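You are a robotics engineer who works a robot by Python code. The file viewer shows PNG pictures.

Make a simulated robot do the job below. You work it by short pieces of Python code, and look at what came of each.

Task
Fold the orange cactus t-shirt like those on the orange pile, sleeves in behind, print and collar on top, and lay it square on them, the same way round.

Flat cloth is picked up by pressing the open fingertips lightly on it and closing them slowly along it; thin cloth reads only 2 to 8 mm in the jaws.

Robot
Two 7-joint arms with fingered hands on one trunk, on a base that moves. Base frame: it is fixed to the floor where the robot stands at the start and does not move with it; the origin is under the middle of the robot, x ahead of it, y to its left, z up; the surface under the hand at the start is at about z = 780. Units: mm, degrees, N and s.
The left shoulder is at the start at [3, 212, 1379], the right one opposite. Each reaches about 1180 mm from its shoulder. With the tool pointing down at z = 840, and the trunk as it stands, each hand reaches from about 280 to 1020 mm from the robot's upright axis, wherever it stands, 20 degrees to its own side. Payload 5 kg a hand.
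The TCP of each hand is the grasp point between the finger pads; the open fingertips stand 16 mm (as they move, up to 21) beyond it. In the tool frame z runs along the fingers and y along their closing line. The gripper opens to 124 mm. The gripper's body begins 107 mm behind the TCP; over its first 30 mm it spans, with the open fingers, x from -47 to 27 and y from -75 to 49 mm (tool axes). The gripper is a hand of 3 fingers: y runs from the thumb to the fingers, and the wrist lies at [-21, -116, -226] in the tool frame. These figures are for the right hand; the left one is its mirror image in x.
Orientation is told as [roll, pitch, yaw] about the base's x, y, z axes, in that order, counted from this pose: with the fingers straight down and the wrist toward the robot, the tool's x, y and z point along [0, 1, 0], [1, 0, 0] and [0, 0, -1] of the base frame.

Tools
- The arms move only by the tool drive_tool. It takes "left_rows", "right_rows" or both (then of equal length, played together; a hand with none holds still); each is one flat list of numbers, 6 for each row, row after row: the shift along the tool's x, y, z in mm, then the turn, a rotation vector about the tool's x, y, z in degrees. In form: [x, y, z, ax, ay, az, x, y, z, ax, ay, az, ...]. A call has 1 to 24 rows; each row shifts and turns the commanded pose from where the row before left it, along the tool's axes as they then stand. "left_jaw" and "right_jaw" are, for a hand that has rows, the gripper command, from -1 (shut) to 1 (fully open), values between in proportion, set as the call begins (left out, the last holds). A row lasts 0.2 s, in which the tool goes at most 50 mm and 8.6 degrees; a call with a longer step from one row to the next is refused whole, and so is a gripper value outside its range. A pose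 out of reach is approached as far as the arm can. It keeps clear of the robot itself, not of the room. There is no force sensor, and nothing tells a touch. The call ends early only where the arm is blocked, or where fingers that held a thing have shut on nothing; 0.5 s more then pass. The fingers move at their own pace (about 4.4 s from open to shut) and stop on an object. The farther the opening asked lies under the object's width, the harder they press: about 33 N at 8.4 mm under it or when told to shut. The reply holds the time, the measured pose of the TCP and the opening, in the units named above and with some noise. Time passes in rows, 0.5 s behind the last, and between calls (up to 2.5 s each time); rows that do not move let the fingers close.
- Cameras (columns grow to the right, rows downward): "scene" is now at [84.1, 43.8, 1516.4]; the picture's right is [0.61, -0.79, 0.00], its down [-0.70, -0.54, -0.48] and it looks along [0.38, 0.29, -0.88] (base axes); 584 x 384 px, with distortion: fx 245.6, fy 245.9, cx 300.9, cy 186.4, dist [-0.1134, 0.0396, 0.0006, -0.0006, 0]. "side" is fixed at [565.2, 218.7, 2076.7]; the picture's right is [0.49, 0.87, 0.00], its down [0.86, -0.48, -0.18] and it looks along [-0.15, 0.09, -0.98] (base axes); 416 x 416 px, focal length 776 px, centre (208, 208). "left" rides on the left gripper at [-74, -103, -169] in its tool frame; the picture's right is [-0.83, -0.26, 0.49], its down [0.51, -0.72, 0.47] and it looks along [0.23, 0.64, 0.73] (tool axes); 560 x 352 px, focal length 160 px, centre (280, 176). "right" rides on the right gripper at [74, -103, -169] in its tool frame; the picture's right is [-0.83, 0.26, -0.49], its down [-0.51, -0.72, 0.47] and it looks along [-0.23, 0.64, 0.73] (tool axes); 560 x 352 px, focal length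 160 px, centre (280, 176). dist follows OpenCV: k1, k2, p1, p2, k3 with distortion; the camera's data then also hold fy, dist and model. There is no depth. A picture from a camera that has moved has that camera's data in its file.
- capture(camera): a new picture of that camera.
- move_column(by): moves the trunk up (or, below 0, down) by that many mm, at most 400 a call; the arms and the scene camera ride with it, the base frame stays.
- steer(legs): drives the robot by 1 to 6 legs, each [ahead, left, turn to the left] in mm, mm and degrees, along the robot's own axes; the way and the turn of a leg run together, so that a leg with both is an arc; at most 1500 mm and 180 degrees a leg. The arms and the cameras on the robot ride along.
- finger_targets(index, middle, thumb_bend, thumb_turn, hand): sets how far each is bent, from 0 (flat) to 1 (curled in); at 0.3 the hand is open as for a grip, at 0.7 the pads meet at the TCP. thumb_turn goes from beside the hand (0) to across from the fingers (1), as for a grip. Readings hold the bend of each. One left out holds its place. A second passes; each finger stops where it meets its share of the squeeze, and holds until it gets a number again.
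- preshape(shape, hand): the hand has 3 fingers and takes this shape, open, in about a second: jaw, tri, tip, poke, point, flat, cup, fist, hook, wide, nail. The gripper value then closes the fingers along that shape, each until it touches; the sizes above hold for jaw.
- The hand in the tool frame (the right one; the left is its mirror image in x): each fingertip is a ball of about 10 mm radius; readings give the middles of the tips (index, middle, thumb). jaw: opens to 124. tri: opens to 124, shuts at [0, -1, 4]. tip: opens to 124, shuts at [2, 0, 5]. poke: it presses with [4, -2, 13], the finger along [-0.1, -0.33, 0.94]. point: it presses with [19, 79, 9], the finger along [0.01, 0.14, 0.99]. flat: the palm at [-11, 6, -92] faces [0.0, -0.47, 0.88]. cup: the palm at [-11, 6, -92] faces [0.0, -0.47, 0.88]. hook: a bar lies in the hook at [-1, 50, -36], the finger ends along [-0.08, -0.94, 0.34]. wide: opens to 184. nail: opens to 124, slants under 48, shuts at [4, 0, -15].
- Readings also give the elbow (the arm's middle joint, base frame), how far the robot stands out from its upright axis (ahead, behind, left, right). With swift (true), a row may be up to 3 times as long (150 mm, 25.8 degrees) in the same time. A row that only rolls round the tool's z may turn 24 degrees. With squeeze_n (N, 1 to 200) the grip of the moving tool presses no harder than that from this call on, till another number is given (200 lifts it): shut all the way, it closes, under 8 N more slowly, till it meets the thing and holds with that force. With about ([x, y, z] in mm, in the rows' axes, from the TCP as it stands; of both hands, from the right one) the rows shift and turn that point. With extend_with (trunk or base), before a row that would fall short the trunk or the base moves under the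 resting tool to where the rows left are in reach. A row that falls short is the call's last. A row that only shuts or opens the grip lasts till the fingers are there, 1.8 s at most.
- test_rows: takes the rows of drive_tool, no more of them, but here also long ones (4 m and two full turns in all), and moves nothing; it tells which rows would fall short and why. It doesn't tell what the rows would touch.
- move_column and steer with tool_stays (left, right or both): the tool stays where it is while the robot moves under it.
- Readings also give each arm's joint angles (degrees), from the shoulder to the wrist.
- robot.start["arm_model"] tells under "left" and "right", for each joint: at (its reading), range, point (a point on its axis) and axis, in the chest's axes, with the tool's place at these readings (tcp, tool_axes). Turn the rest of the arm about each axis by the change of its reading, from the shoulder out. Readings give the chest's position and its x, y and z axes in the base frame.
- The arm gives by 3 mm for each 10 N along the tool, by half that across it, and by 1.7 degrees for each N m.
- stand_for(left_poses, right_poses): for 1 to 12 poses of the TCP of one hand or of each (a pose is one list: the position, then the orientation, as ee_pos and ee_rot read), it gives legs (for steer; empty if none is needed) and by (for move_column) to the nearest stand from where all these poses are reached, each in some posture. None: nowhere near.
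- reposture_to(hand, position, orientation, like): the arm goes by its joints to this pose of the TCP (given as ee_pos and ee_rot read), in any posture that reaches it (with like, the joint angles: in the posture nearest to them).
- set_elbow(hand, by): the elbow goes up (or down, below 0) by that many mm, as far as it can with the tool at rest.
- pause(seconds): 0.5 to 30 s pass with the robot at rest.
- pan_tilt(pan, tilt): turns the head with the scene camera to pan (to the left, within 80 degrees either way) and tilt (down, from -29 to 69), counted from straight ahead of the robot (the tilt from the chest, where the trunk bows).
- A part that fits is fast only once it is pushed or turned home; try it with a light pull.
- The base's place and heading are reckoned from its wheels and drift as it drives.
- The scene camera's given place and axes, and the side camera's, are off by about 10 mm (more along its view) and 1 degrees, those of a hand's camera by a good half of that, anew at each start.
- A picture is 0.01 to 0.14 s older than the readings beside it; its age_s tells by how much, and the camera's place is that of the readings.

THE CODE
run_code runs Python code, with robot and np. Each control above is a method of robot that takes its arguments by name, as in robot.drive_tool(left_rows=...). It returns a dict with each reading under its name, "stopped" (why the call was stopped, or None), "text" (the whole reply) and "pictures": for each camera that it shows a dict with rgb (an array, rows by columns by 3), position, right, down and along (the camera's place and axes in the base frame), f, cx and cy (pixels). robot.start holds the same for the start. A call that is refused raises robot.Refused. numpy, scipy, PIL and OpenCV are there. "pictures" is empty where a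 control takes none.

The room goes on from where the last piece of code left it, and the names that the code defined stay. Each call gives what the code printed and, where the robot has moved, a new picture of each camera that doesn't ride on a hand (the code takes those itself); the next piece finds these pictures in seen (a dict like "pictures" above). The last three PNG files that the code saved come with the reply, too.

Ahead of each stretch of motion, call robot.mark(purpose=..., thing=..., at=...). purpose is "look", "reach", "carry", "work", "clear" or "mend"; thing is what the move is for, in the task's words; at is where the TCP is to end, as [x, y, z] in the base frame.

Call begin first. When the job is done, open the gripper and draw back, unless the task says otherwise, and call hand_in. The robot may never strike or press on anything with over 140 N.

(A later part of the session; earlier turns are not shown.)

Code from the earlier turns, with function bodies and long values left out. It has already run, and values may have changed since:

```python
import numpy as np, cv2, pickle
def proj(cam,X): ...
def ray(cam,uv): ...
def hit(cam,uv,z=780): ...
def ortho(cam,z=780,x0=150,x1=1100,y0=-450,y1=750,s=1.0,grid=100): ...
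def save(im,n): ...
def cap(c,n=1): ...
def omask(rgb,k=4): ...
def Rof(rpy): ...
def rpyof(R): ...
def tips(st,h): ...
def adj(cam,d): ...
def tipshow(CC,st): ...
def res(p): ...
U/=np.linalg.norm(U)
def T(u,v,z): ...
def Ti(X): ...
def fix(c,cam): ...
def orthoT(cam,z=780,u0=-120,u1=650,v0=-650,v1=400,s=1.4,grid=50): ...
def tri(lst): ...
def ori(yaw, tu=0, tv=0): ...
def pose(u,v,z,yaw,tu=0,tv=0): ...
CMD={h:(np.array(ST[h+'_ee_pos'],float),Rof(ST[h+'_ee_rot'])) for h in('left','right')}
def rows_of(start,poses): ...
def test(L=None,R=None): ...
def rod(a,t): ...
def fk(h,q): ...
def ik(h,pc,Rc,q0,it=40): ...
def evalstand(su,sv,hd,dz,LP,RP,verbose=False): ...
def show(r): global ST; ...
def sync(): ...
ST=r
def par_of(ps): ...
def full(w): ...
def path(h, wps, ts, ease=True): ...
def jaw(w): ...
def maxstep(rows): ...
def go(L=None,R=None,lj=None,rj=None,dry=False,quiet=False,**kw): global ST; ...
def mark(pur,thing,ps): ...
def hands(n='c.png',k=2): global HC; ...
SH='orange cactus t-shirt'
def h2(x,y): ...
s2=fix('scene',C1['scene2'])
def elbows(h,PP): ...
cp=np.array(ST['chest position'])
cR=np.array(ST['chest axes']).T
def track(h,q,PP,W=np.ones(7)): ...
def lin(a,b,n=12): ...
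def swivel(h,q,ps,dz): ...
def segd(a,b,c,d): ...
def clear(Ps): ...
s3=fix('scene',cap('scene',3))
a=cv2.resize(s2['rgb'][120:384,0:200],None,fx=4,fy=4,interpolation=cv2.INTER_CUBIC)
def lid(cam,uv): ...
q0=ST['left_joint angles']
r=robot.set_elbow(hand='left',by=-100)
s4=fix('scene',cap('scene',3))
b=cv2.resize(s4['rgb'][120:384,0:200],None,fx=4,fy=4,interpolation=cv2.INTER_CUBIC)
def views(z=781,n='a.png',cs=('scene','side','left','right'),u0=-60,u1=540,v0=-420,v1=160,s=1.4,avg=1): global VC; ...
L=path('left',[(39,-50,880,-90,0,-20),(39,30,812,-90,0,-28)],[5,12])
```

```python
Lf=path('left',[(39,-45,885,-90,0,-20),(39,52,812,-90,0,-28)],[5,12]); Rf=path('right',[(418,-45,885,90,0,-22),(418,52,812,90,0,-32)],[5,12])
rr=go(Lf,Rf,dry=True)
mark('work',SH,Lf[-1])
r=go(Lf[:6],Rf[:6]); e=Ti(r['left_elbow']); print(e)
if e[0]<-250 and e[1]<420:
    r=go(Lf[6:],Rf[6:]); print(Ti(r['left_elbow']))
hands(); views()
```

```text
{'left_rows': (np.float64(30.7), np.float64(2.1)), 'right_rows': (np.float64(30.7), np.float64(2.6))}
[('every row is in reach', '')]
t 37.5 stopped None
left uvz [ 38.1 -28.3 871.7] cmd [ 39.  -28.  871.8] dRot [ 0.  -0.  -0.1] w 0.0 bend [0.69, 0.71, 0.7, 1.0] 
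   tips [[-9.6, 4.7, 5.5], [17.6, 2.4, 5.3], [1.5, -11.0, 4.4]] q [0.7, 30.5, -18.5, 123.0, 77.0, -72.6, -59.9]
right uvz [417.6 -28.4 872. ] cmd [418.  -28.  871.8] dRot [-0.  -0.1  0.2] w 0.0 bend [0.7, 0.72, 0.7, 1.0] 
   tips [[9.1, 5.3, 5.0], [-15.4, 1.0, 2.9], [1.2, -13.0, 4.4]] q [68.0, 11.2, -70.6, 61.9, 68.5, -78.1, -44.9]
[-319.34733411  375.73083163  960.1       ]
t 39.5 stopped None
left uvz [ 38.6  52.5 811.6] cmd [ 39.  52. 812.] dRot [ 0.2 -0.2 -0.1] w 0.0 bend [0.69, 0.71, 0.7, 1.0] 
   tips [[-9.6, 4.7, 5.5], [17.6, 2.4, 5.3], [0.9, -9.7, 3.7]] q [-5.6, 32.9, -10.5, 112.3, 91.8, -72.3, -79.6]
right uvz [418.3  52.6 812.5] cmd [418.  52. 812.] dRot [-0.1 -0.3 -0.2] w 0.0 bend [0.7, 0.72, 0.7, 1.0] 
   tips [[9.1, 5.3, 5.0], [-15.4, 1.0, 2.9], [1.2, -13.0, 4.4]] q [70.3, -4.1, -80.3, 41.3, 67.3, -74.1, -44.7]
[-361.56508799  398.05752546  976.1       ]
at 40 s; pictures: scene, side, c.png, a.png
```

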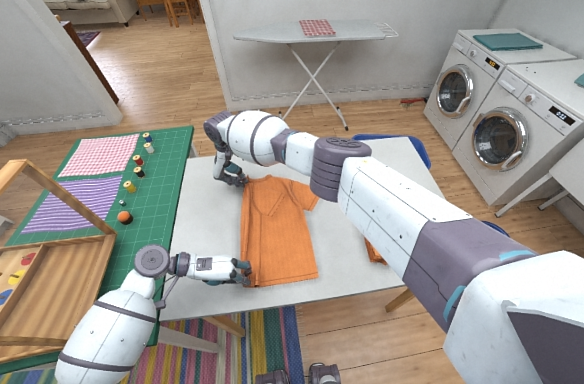

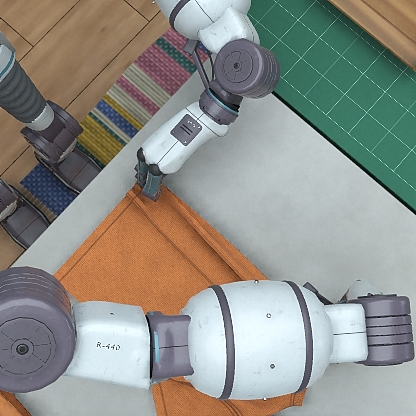

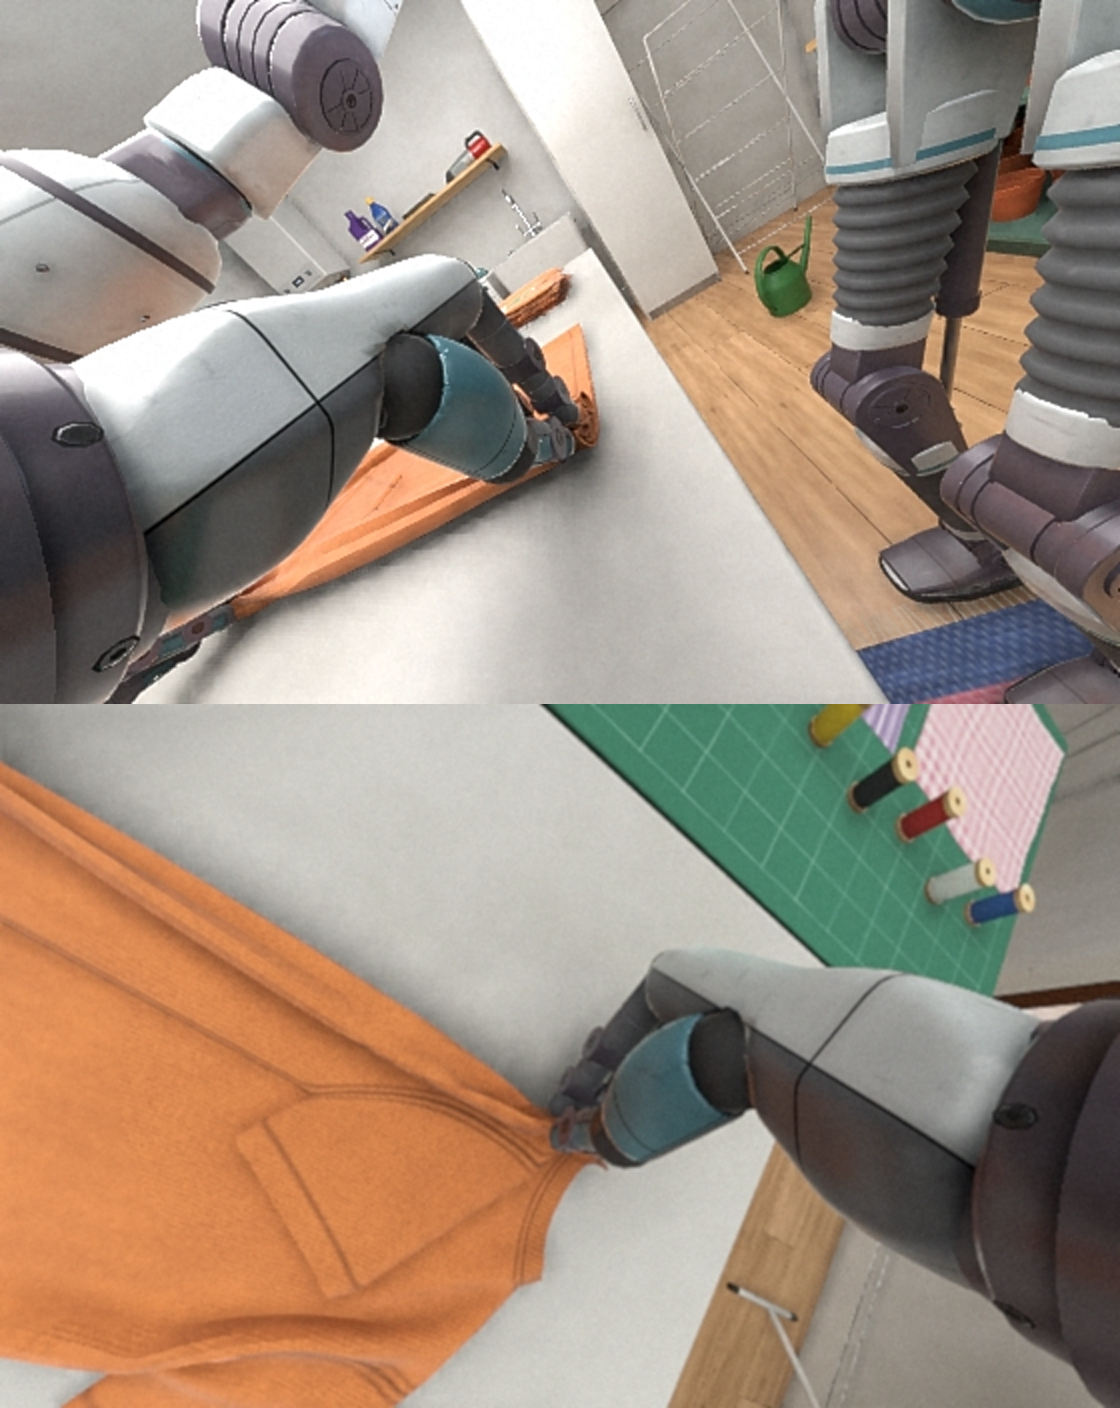

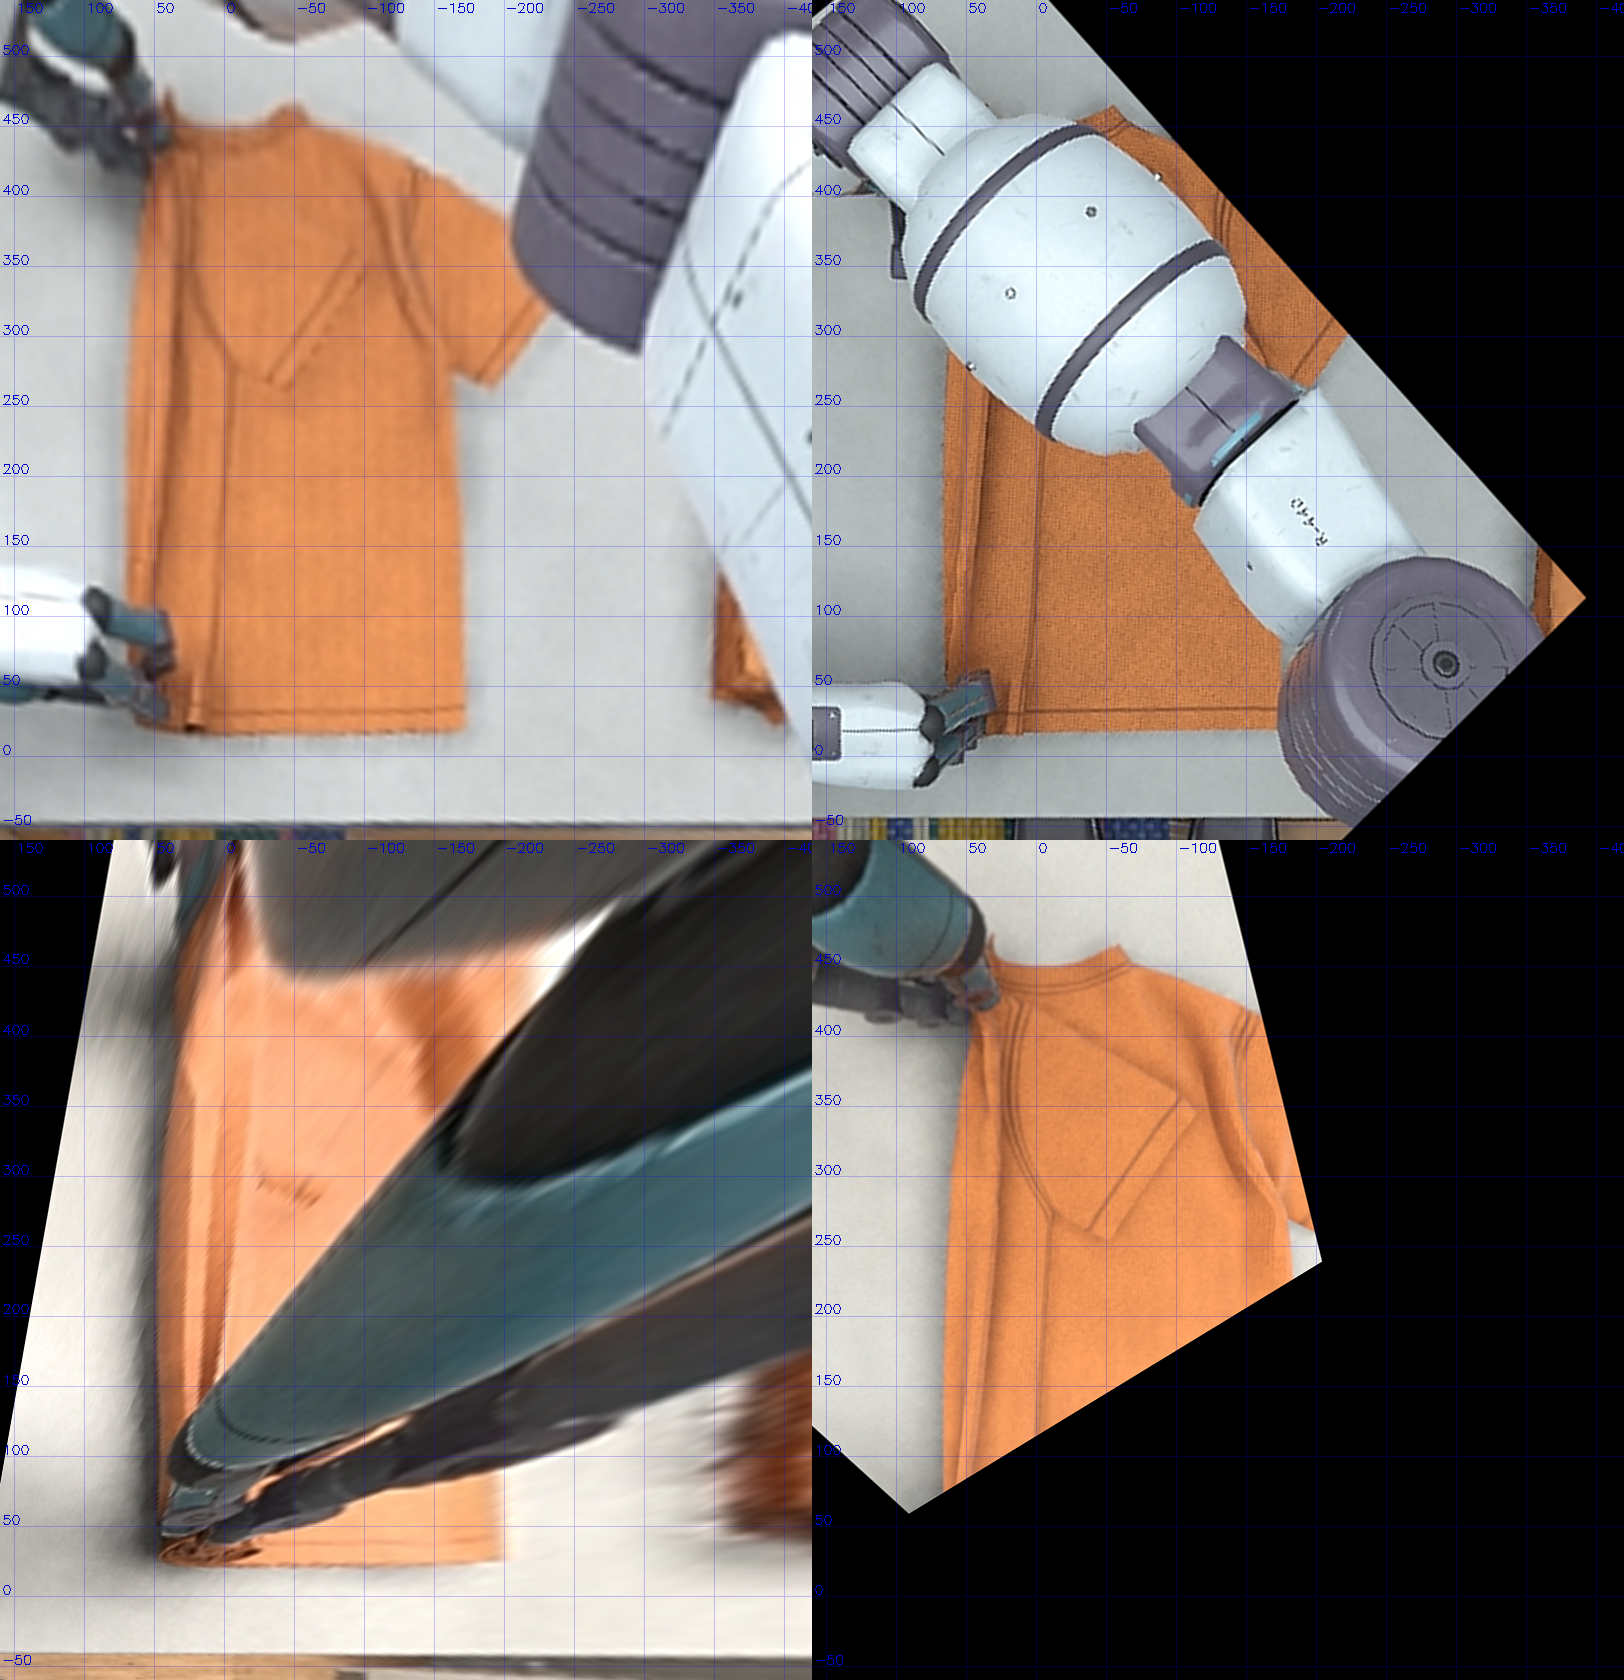

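```python
L=path('left',[(39,53,812,-90,0,-28),(39,57,812,-90,0,-28),(39,68,845,-90,0,-20),(37,40,890,-90,0,-10)],[2,7,11,15]); R=path('right',[(418,53,812,90,0,-32),(418,57,812,90,0,-32),(418,68,845,90,0,-24),(405,20,900,90,0,-10)],[2,7,11,15])
rr=go(L,R,dry=True)
print([round(clear(x[1])) for x in track('left',ST['left_joint angles'],L)])
if 'short' not in rr['text']:
    mark('clear',SH,L[-1]); r=go(L,R,42,42); print(Ti(r['left_elbow'])); hands(); views()
```

```text
{'left_rows': (np.float64(17.7), np.float64(3.3)), 'right_rows': (np.float64(25.0), np.float64(4.7))}
[('every row is in reach', '')]
[153, 153, 152, 152, 151, 151, 150, 148, 143, 139, 137, 138, 141, 145, 147]
t 44.1 stopped None
left uvz [ 36.1  41.  889.7] cmd [ 37.  40. 890.] dRot [-0.   0.1  0.2] w 43.6 bend [0.57, 0.56, 0.56, 1.0] 
   tips [[-9.4, 30.9, 4.6], [15.2, 30.3, 4.6], [0.3, -32.5, 2.2]] q [2.1, 37.5, -16.6, 128.0, 73.2, -77.9, -52.7]
right uvz [404.5  20.9 900.4] cmd [405.  20. 900.] dRot [-0.1 -0.3  0.1] w 43.6 bend [0.57, 0.56, 0.56, 1.0] 
   tips [[8.6, 30.3, 4.3], [-15.9, 31.6, 5.6], [-0.4, -31.7, 3.1]] q [68.4, 14.3, -71.0, 67.6, 78.9, -69.3, -44.8]
[-306.86776397  426.37735499  991.9       ]
at 44 s; pictures: scene, side, c.png, a.png
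```

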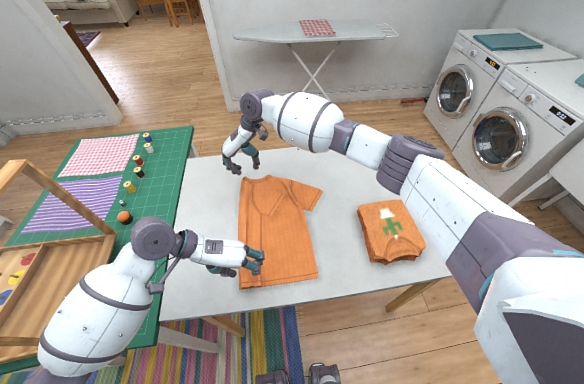

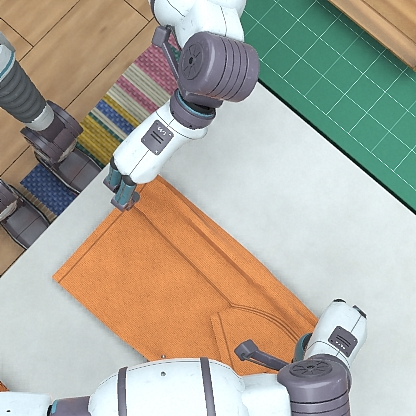

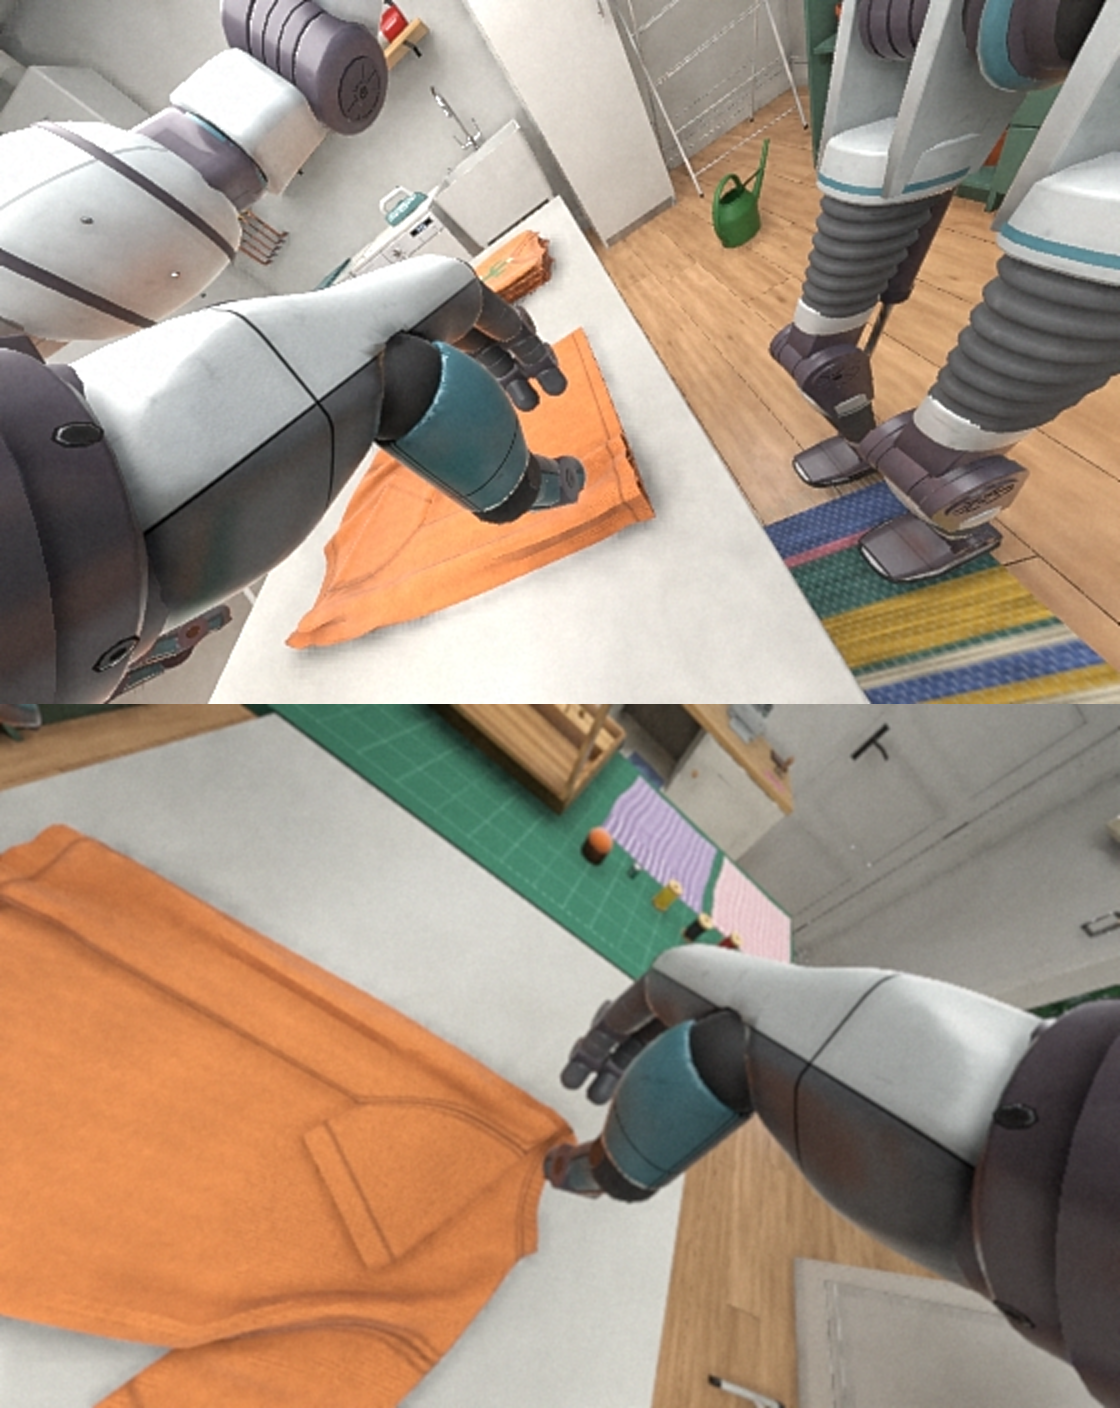

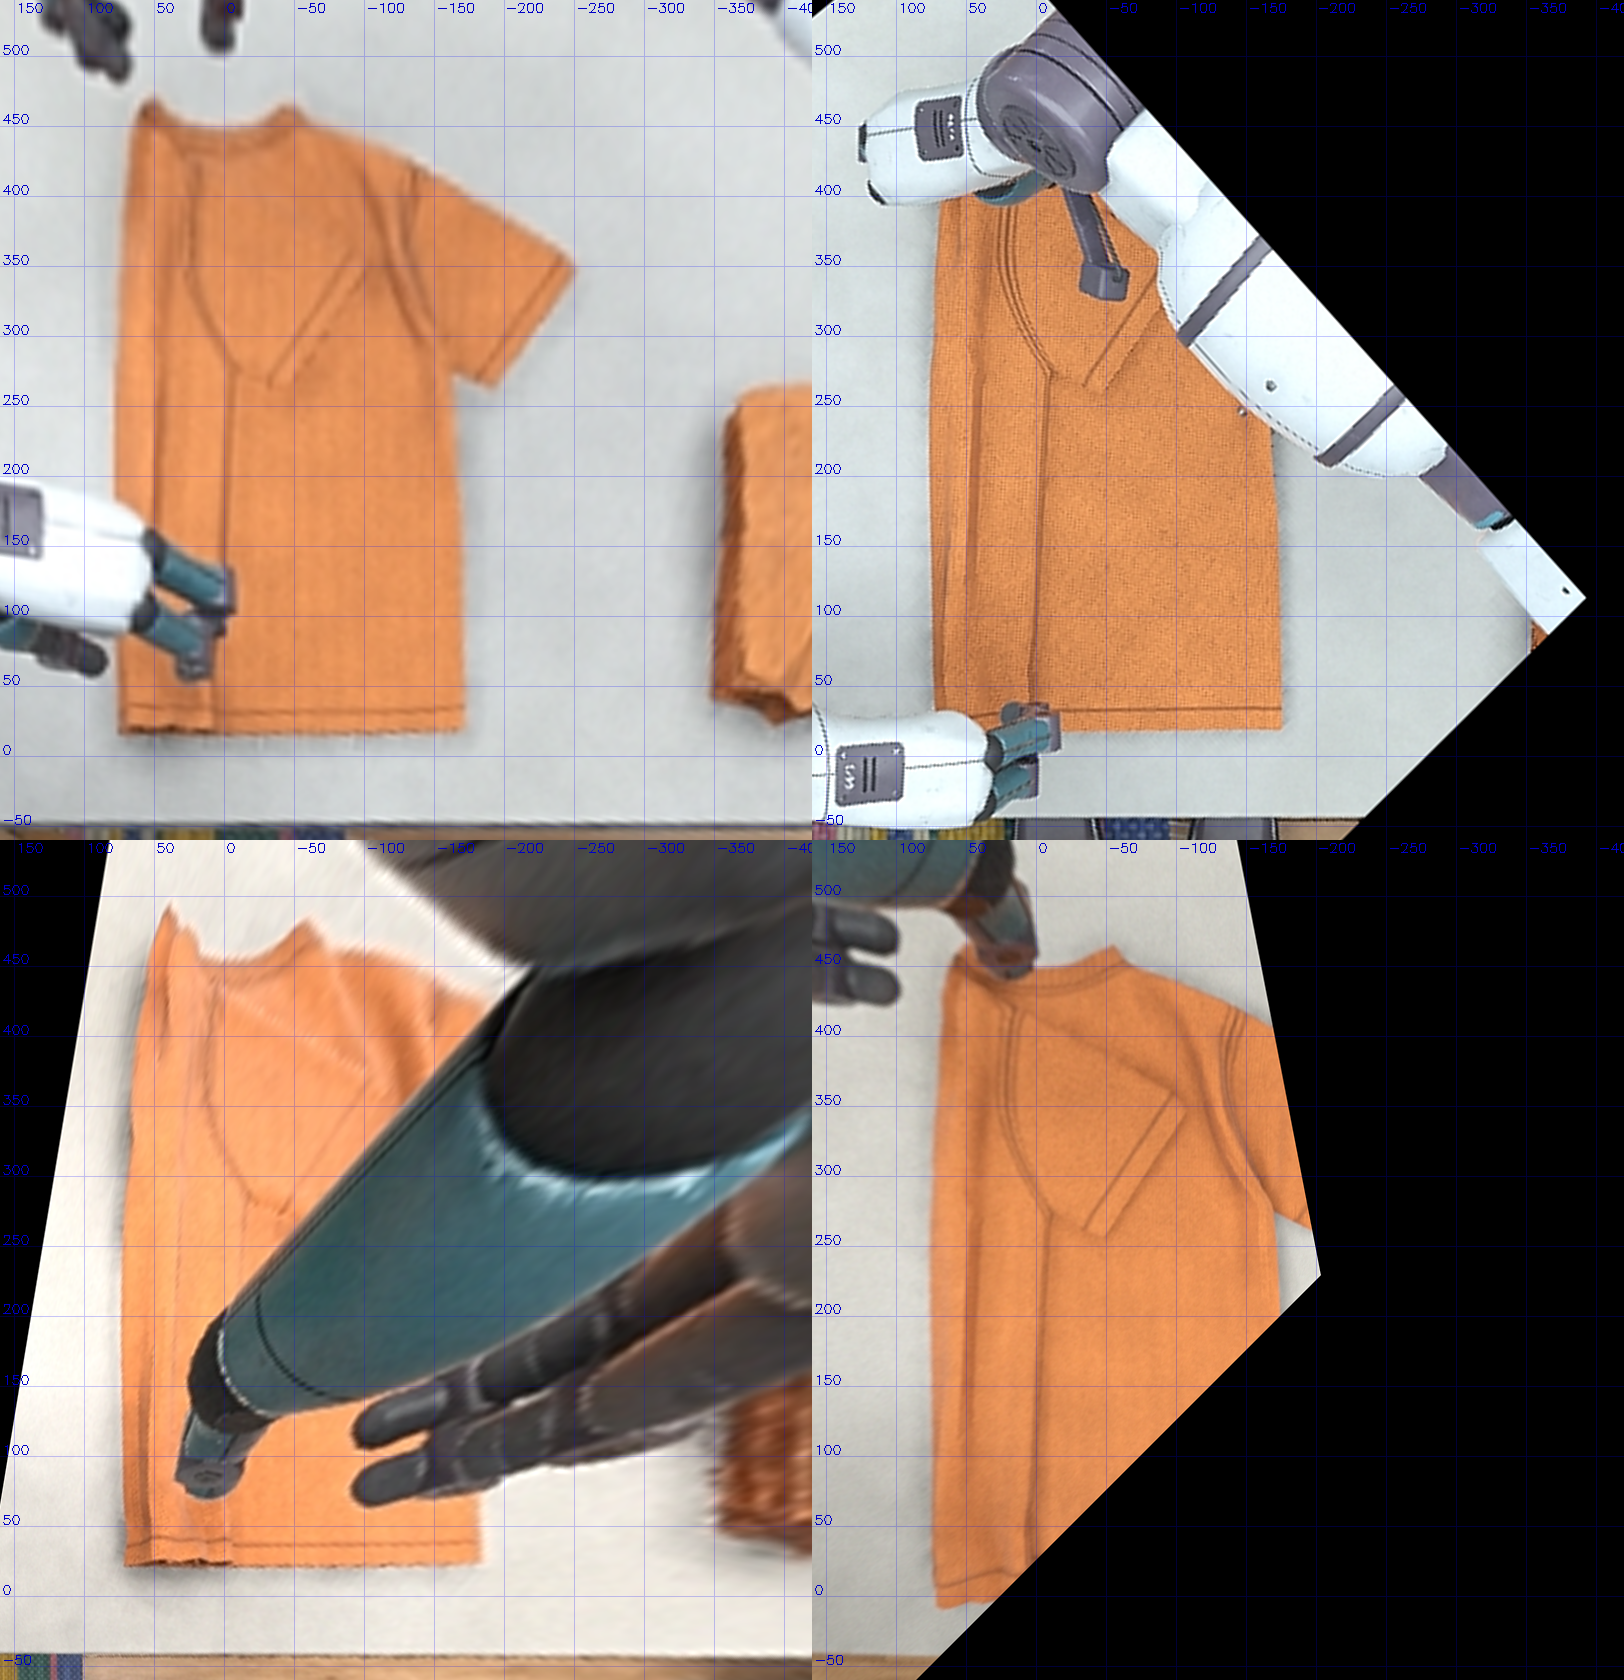

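```python
L=path('left',[(41,-110,850,-90),(42,-140,808,-90),(42,-140,795,-90)],[7,11,14]); R=path('right',[(340,-165,860,90),(328,-201,808,90),(328,-201,795,90)],[7,11,14])
rr=go(L,R,dry=True)
o=track('left',ST['left_joint angles'],L); print([round(clear(x[1])) for x in o],[x[0].round().tolist() for x in o[::4]])
if 'short' not in rr['text']:
    mark('reach',SH,L[-1]); r=go(L,R,36,36); print(Ti(r['left_elbow'])); hands(); views()
```

```text
{'left_rows': (np.float64(30.1), np.float64(2.1)), 'right_rows': (np.float64(39.0), np.float64(2.1))}
[('every row is in reach', '')]
[151, 163, 178, 193, 208, 219, 227, 234, 240, 246, 249, 250, 250, 251] [[3.0, 37.0, -18.0, 128.0, 72.0, -78.0, -52.0], [11.0, 26.0, -32.0, 126.0, 53.0, -84.0, -41.0], [13.0, 20.0, -39.0, 121.0, 45.0, -83.0, -40.0], [12.0, 20.0, -40.0, 117.0, 44.0, -80.0, -42.0]]
t 47.4 stopped None
left uvz [  41.3 -139.9  796.6] cmd [  42. -140.  795.] dRot [-0.1 -0.1 -0.1] w 36.8 bend [0.59, 0.59, 0.58, 1.0] 
   tips [[-8.1, 27.4, 4.5], [15.2, 28.4, 4.3], [0.1, -28.7, 3.5]] q [11.8, 19.8, -40.5, 116.9, 44.1, -79.1, -41.9]
right uvz [ 328.  -200.1  798. ] cmd [ 328. -201.  795.] dRot [ 0.1 -0.2  0.1] w 34.8 bend [0.59, 0.59, 0.59, 1.0] 
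   tips [[7.8, 27.1, 4.3], [-16.5, 27.5, 3.7], [0.5, -29.1, 4.4]] q [52.0, 37.9, -63.1, 80.0, 90.8, -61.3, -65.1]
[-241.57710211  283.34879325  925.8       ]
at 47 s; pictures: scene, side, c.png, a.png
```

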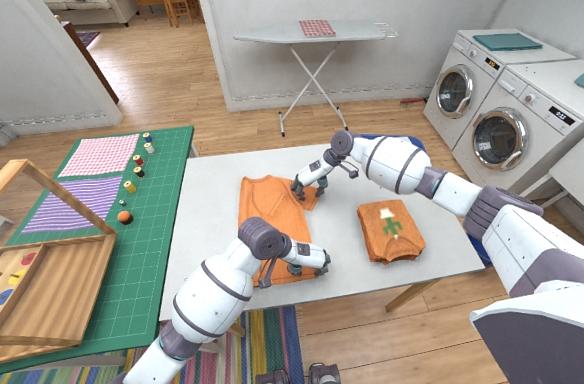

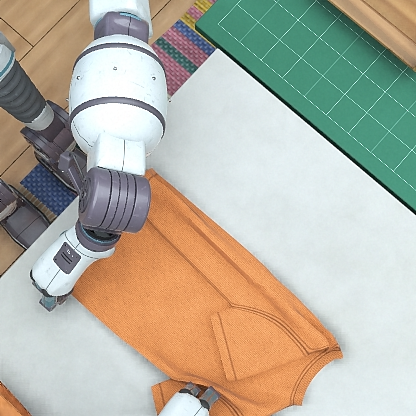

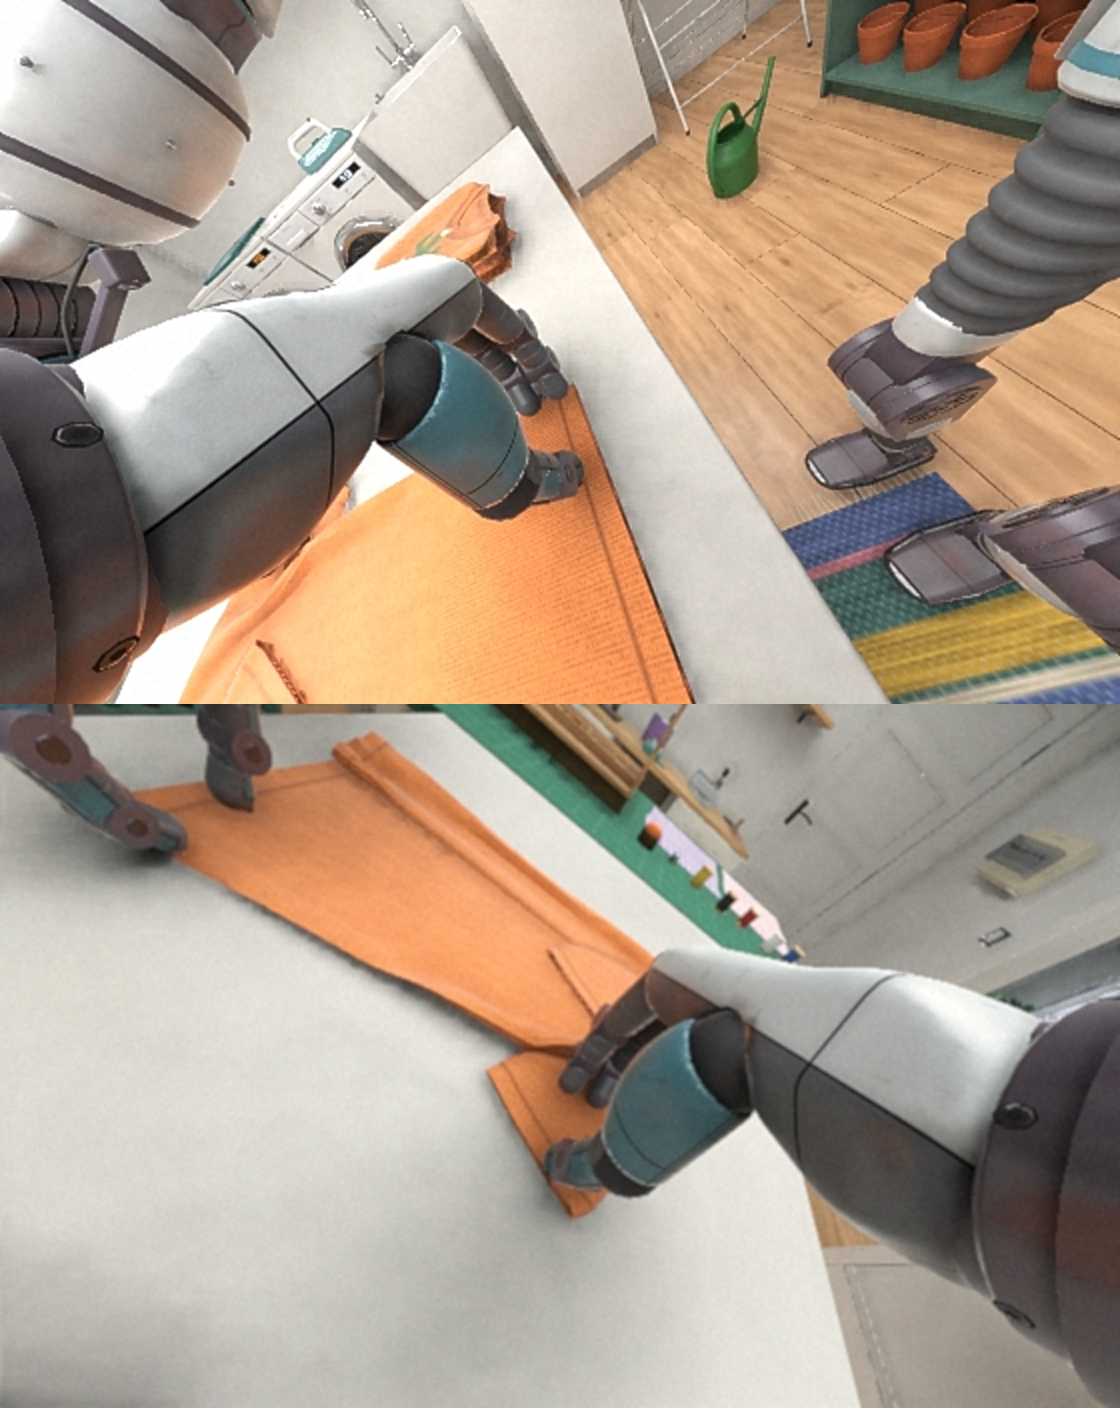

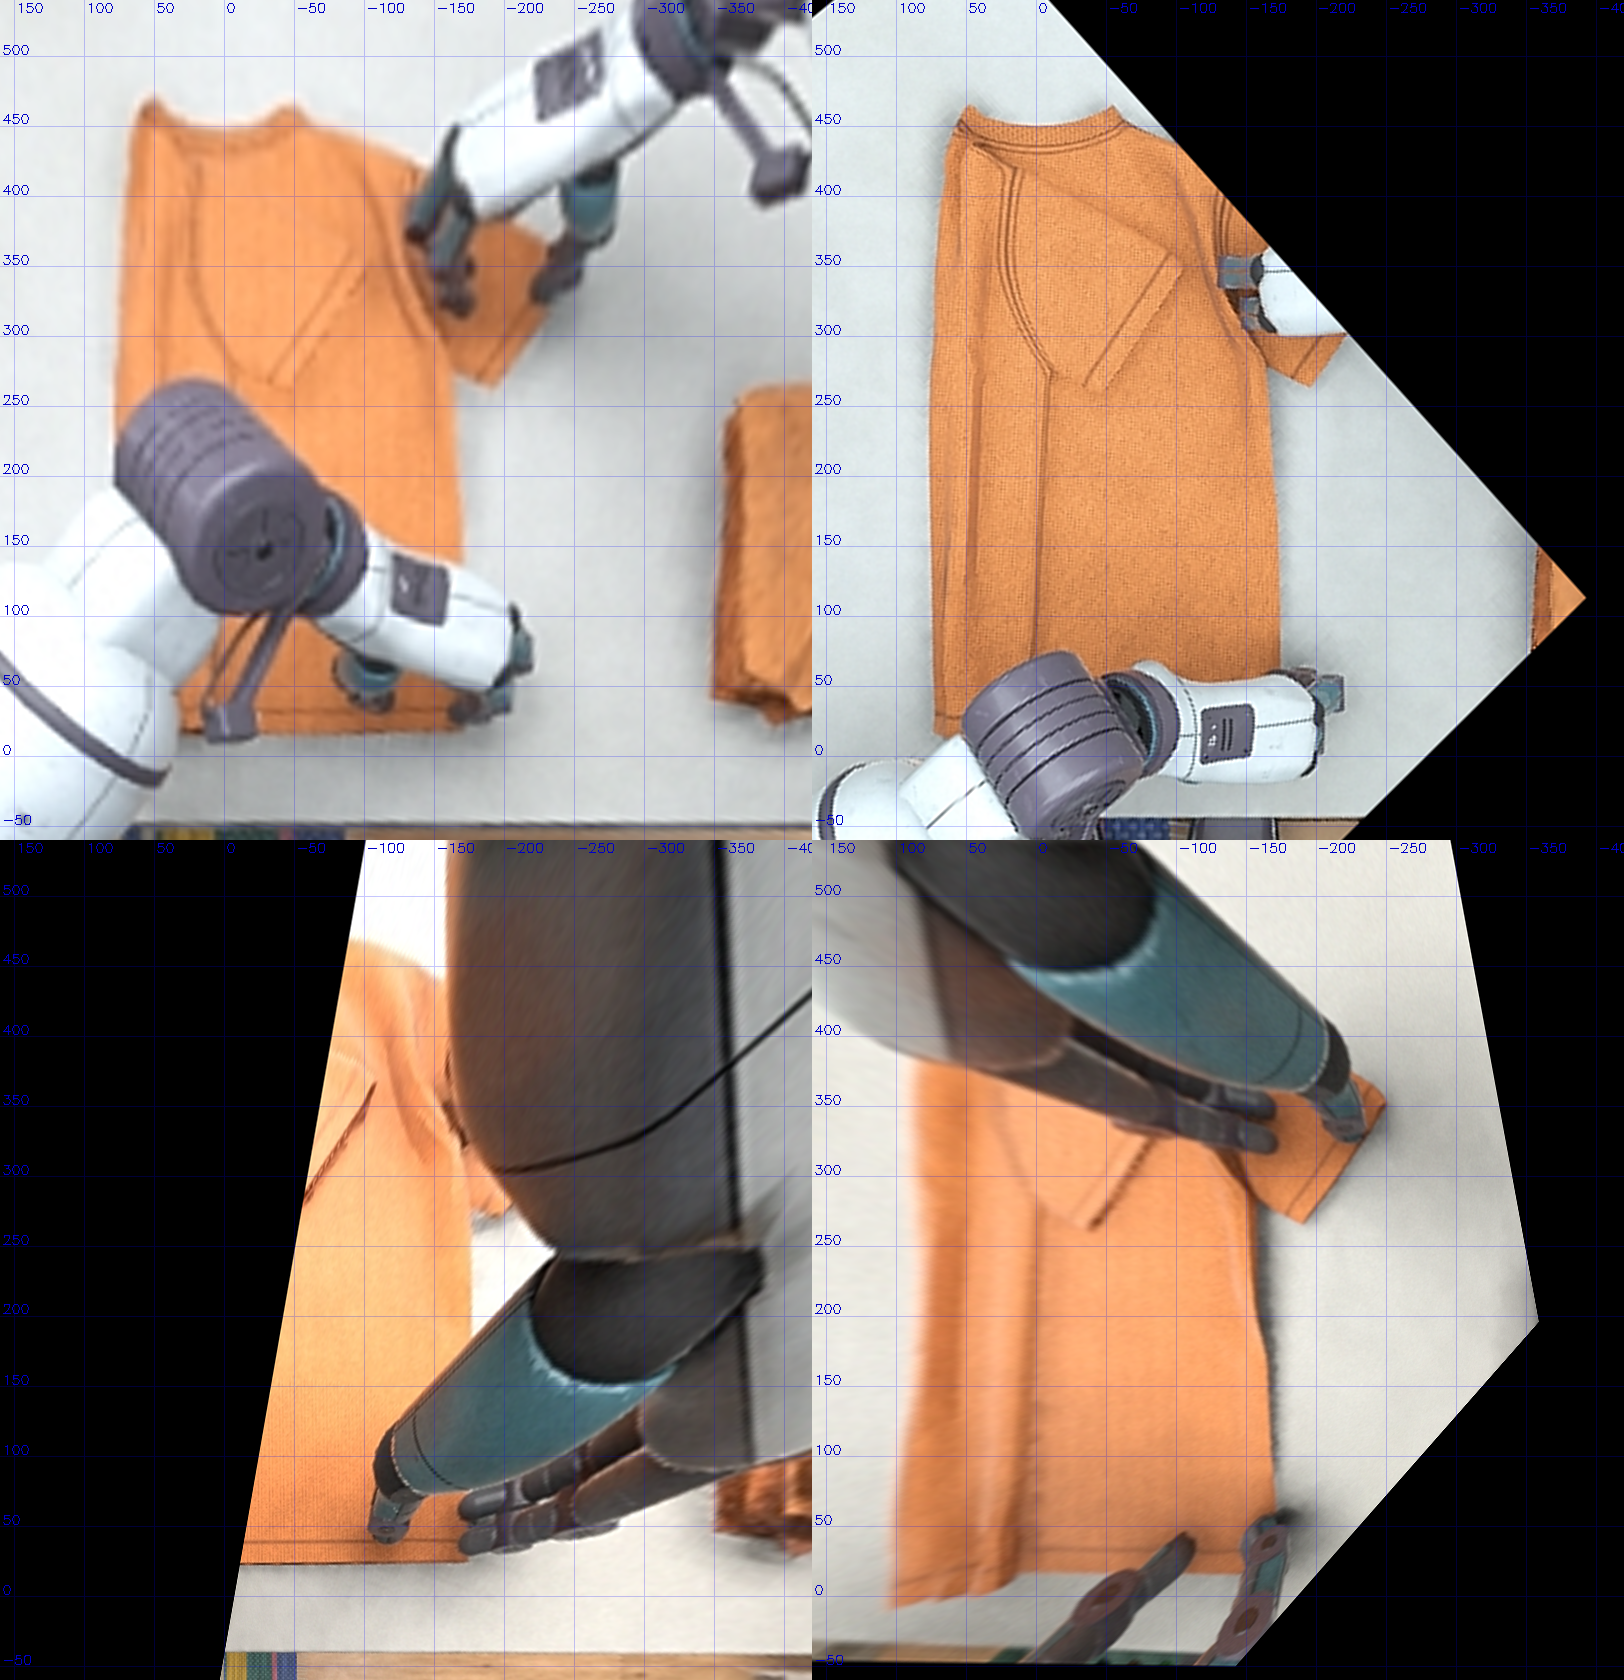

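```python
L=path('left',[(42,-140,794,-90),(42,-130,794,-90),(42,-130,794,-90)],[1,7,9],ease=False); R=path('right',[(328,-201,795,90),(328,-199,795,90)],[1,9])
mark('work',SH,L[-1]); r=go(L,R,0,0); hands(); views()
```

```text
t 51.2 stopped None
left uvz [  41.7 -130.6  796.7] cmd [  42. -130.  794.] dRot [-0.2 -0.2 -0.1] w 0.0 bend [0.69, 0.71, 0.7, 1.0] 
   tips [[-7.8, 4.6, 5.9], [15.5, 2.6, 3.5], [1.3, -11.1, 3.8]] q [11.3, 20.5, -39.4, 117.5, 44.8, -79.1, -42.7]
right uvz [ 328.1 -199.   798. ] cmd [ 328. -199.  795.] dRot [ 0.1 -0.2  0. ] w 0.0 bend [0.69, 0.71, 0.7, 1.0] 
   tips [[9.1, 5.0, 5.6], [-13.9, 4.0, 5.4], [0.8, -9.6, 4.0]] q [52.1, 37.9, -63.1, 80.2, 90.6, -61.3, -64.8]
at 51 s; pictures: scene, side, c.png, a.png
```

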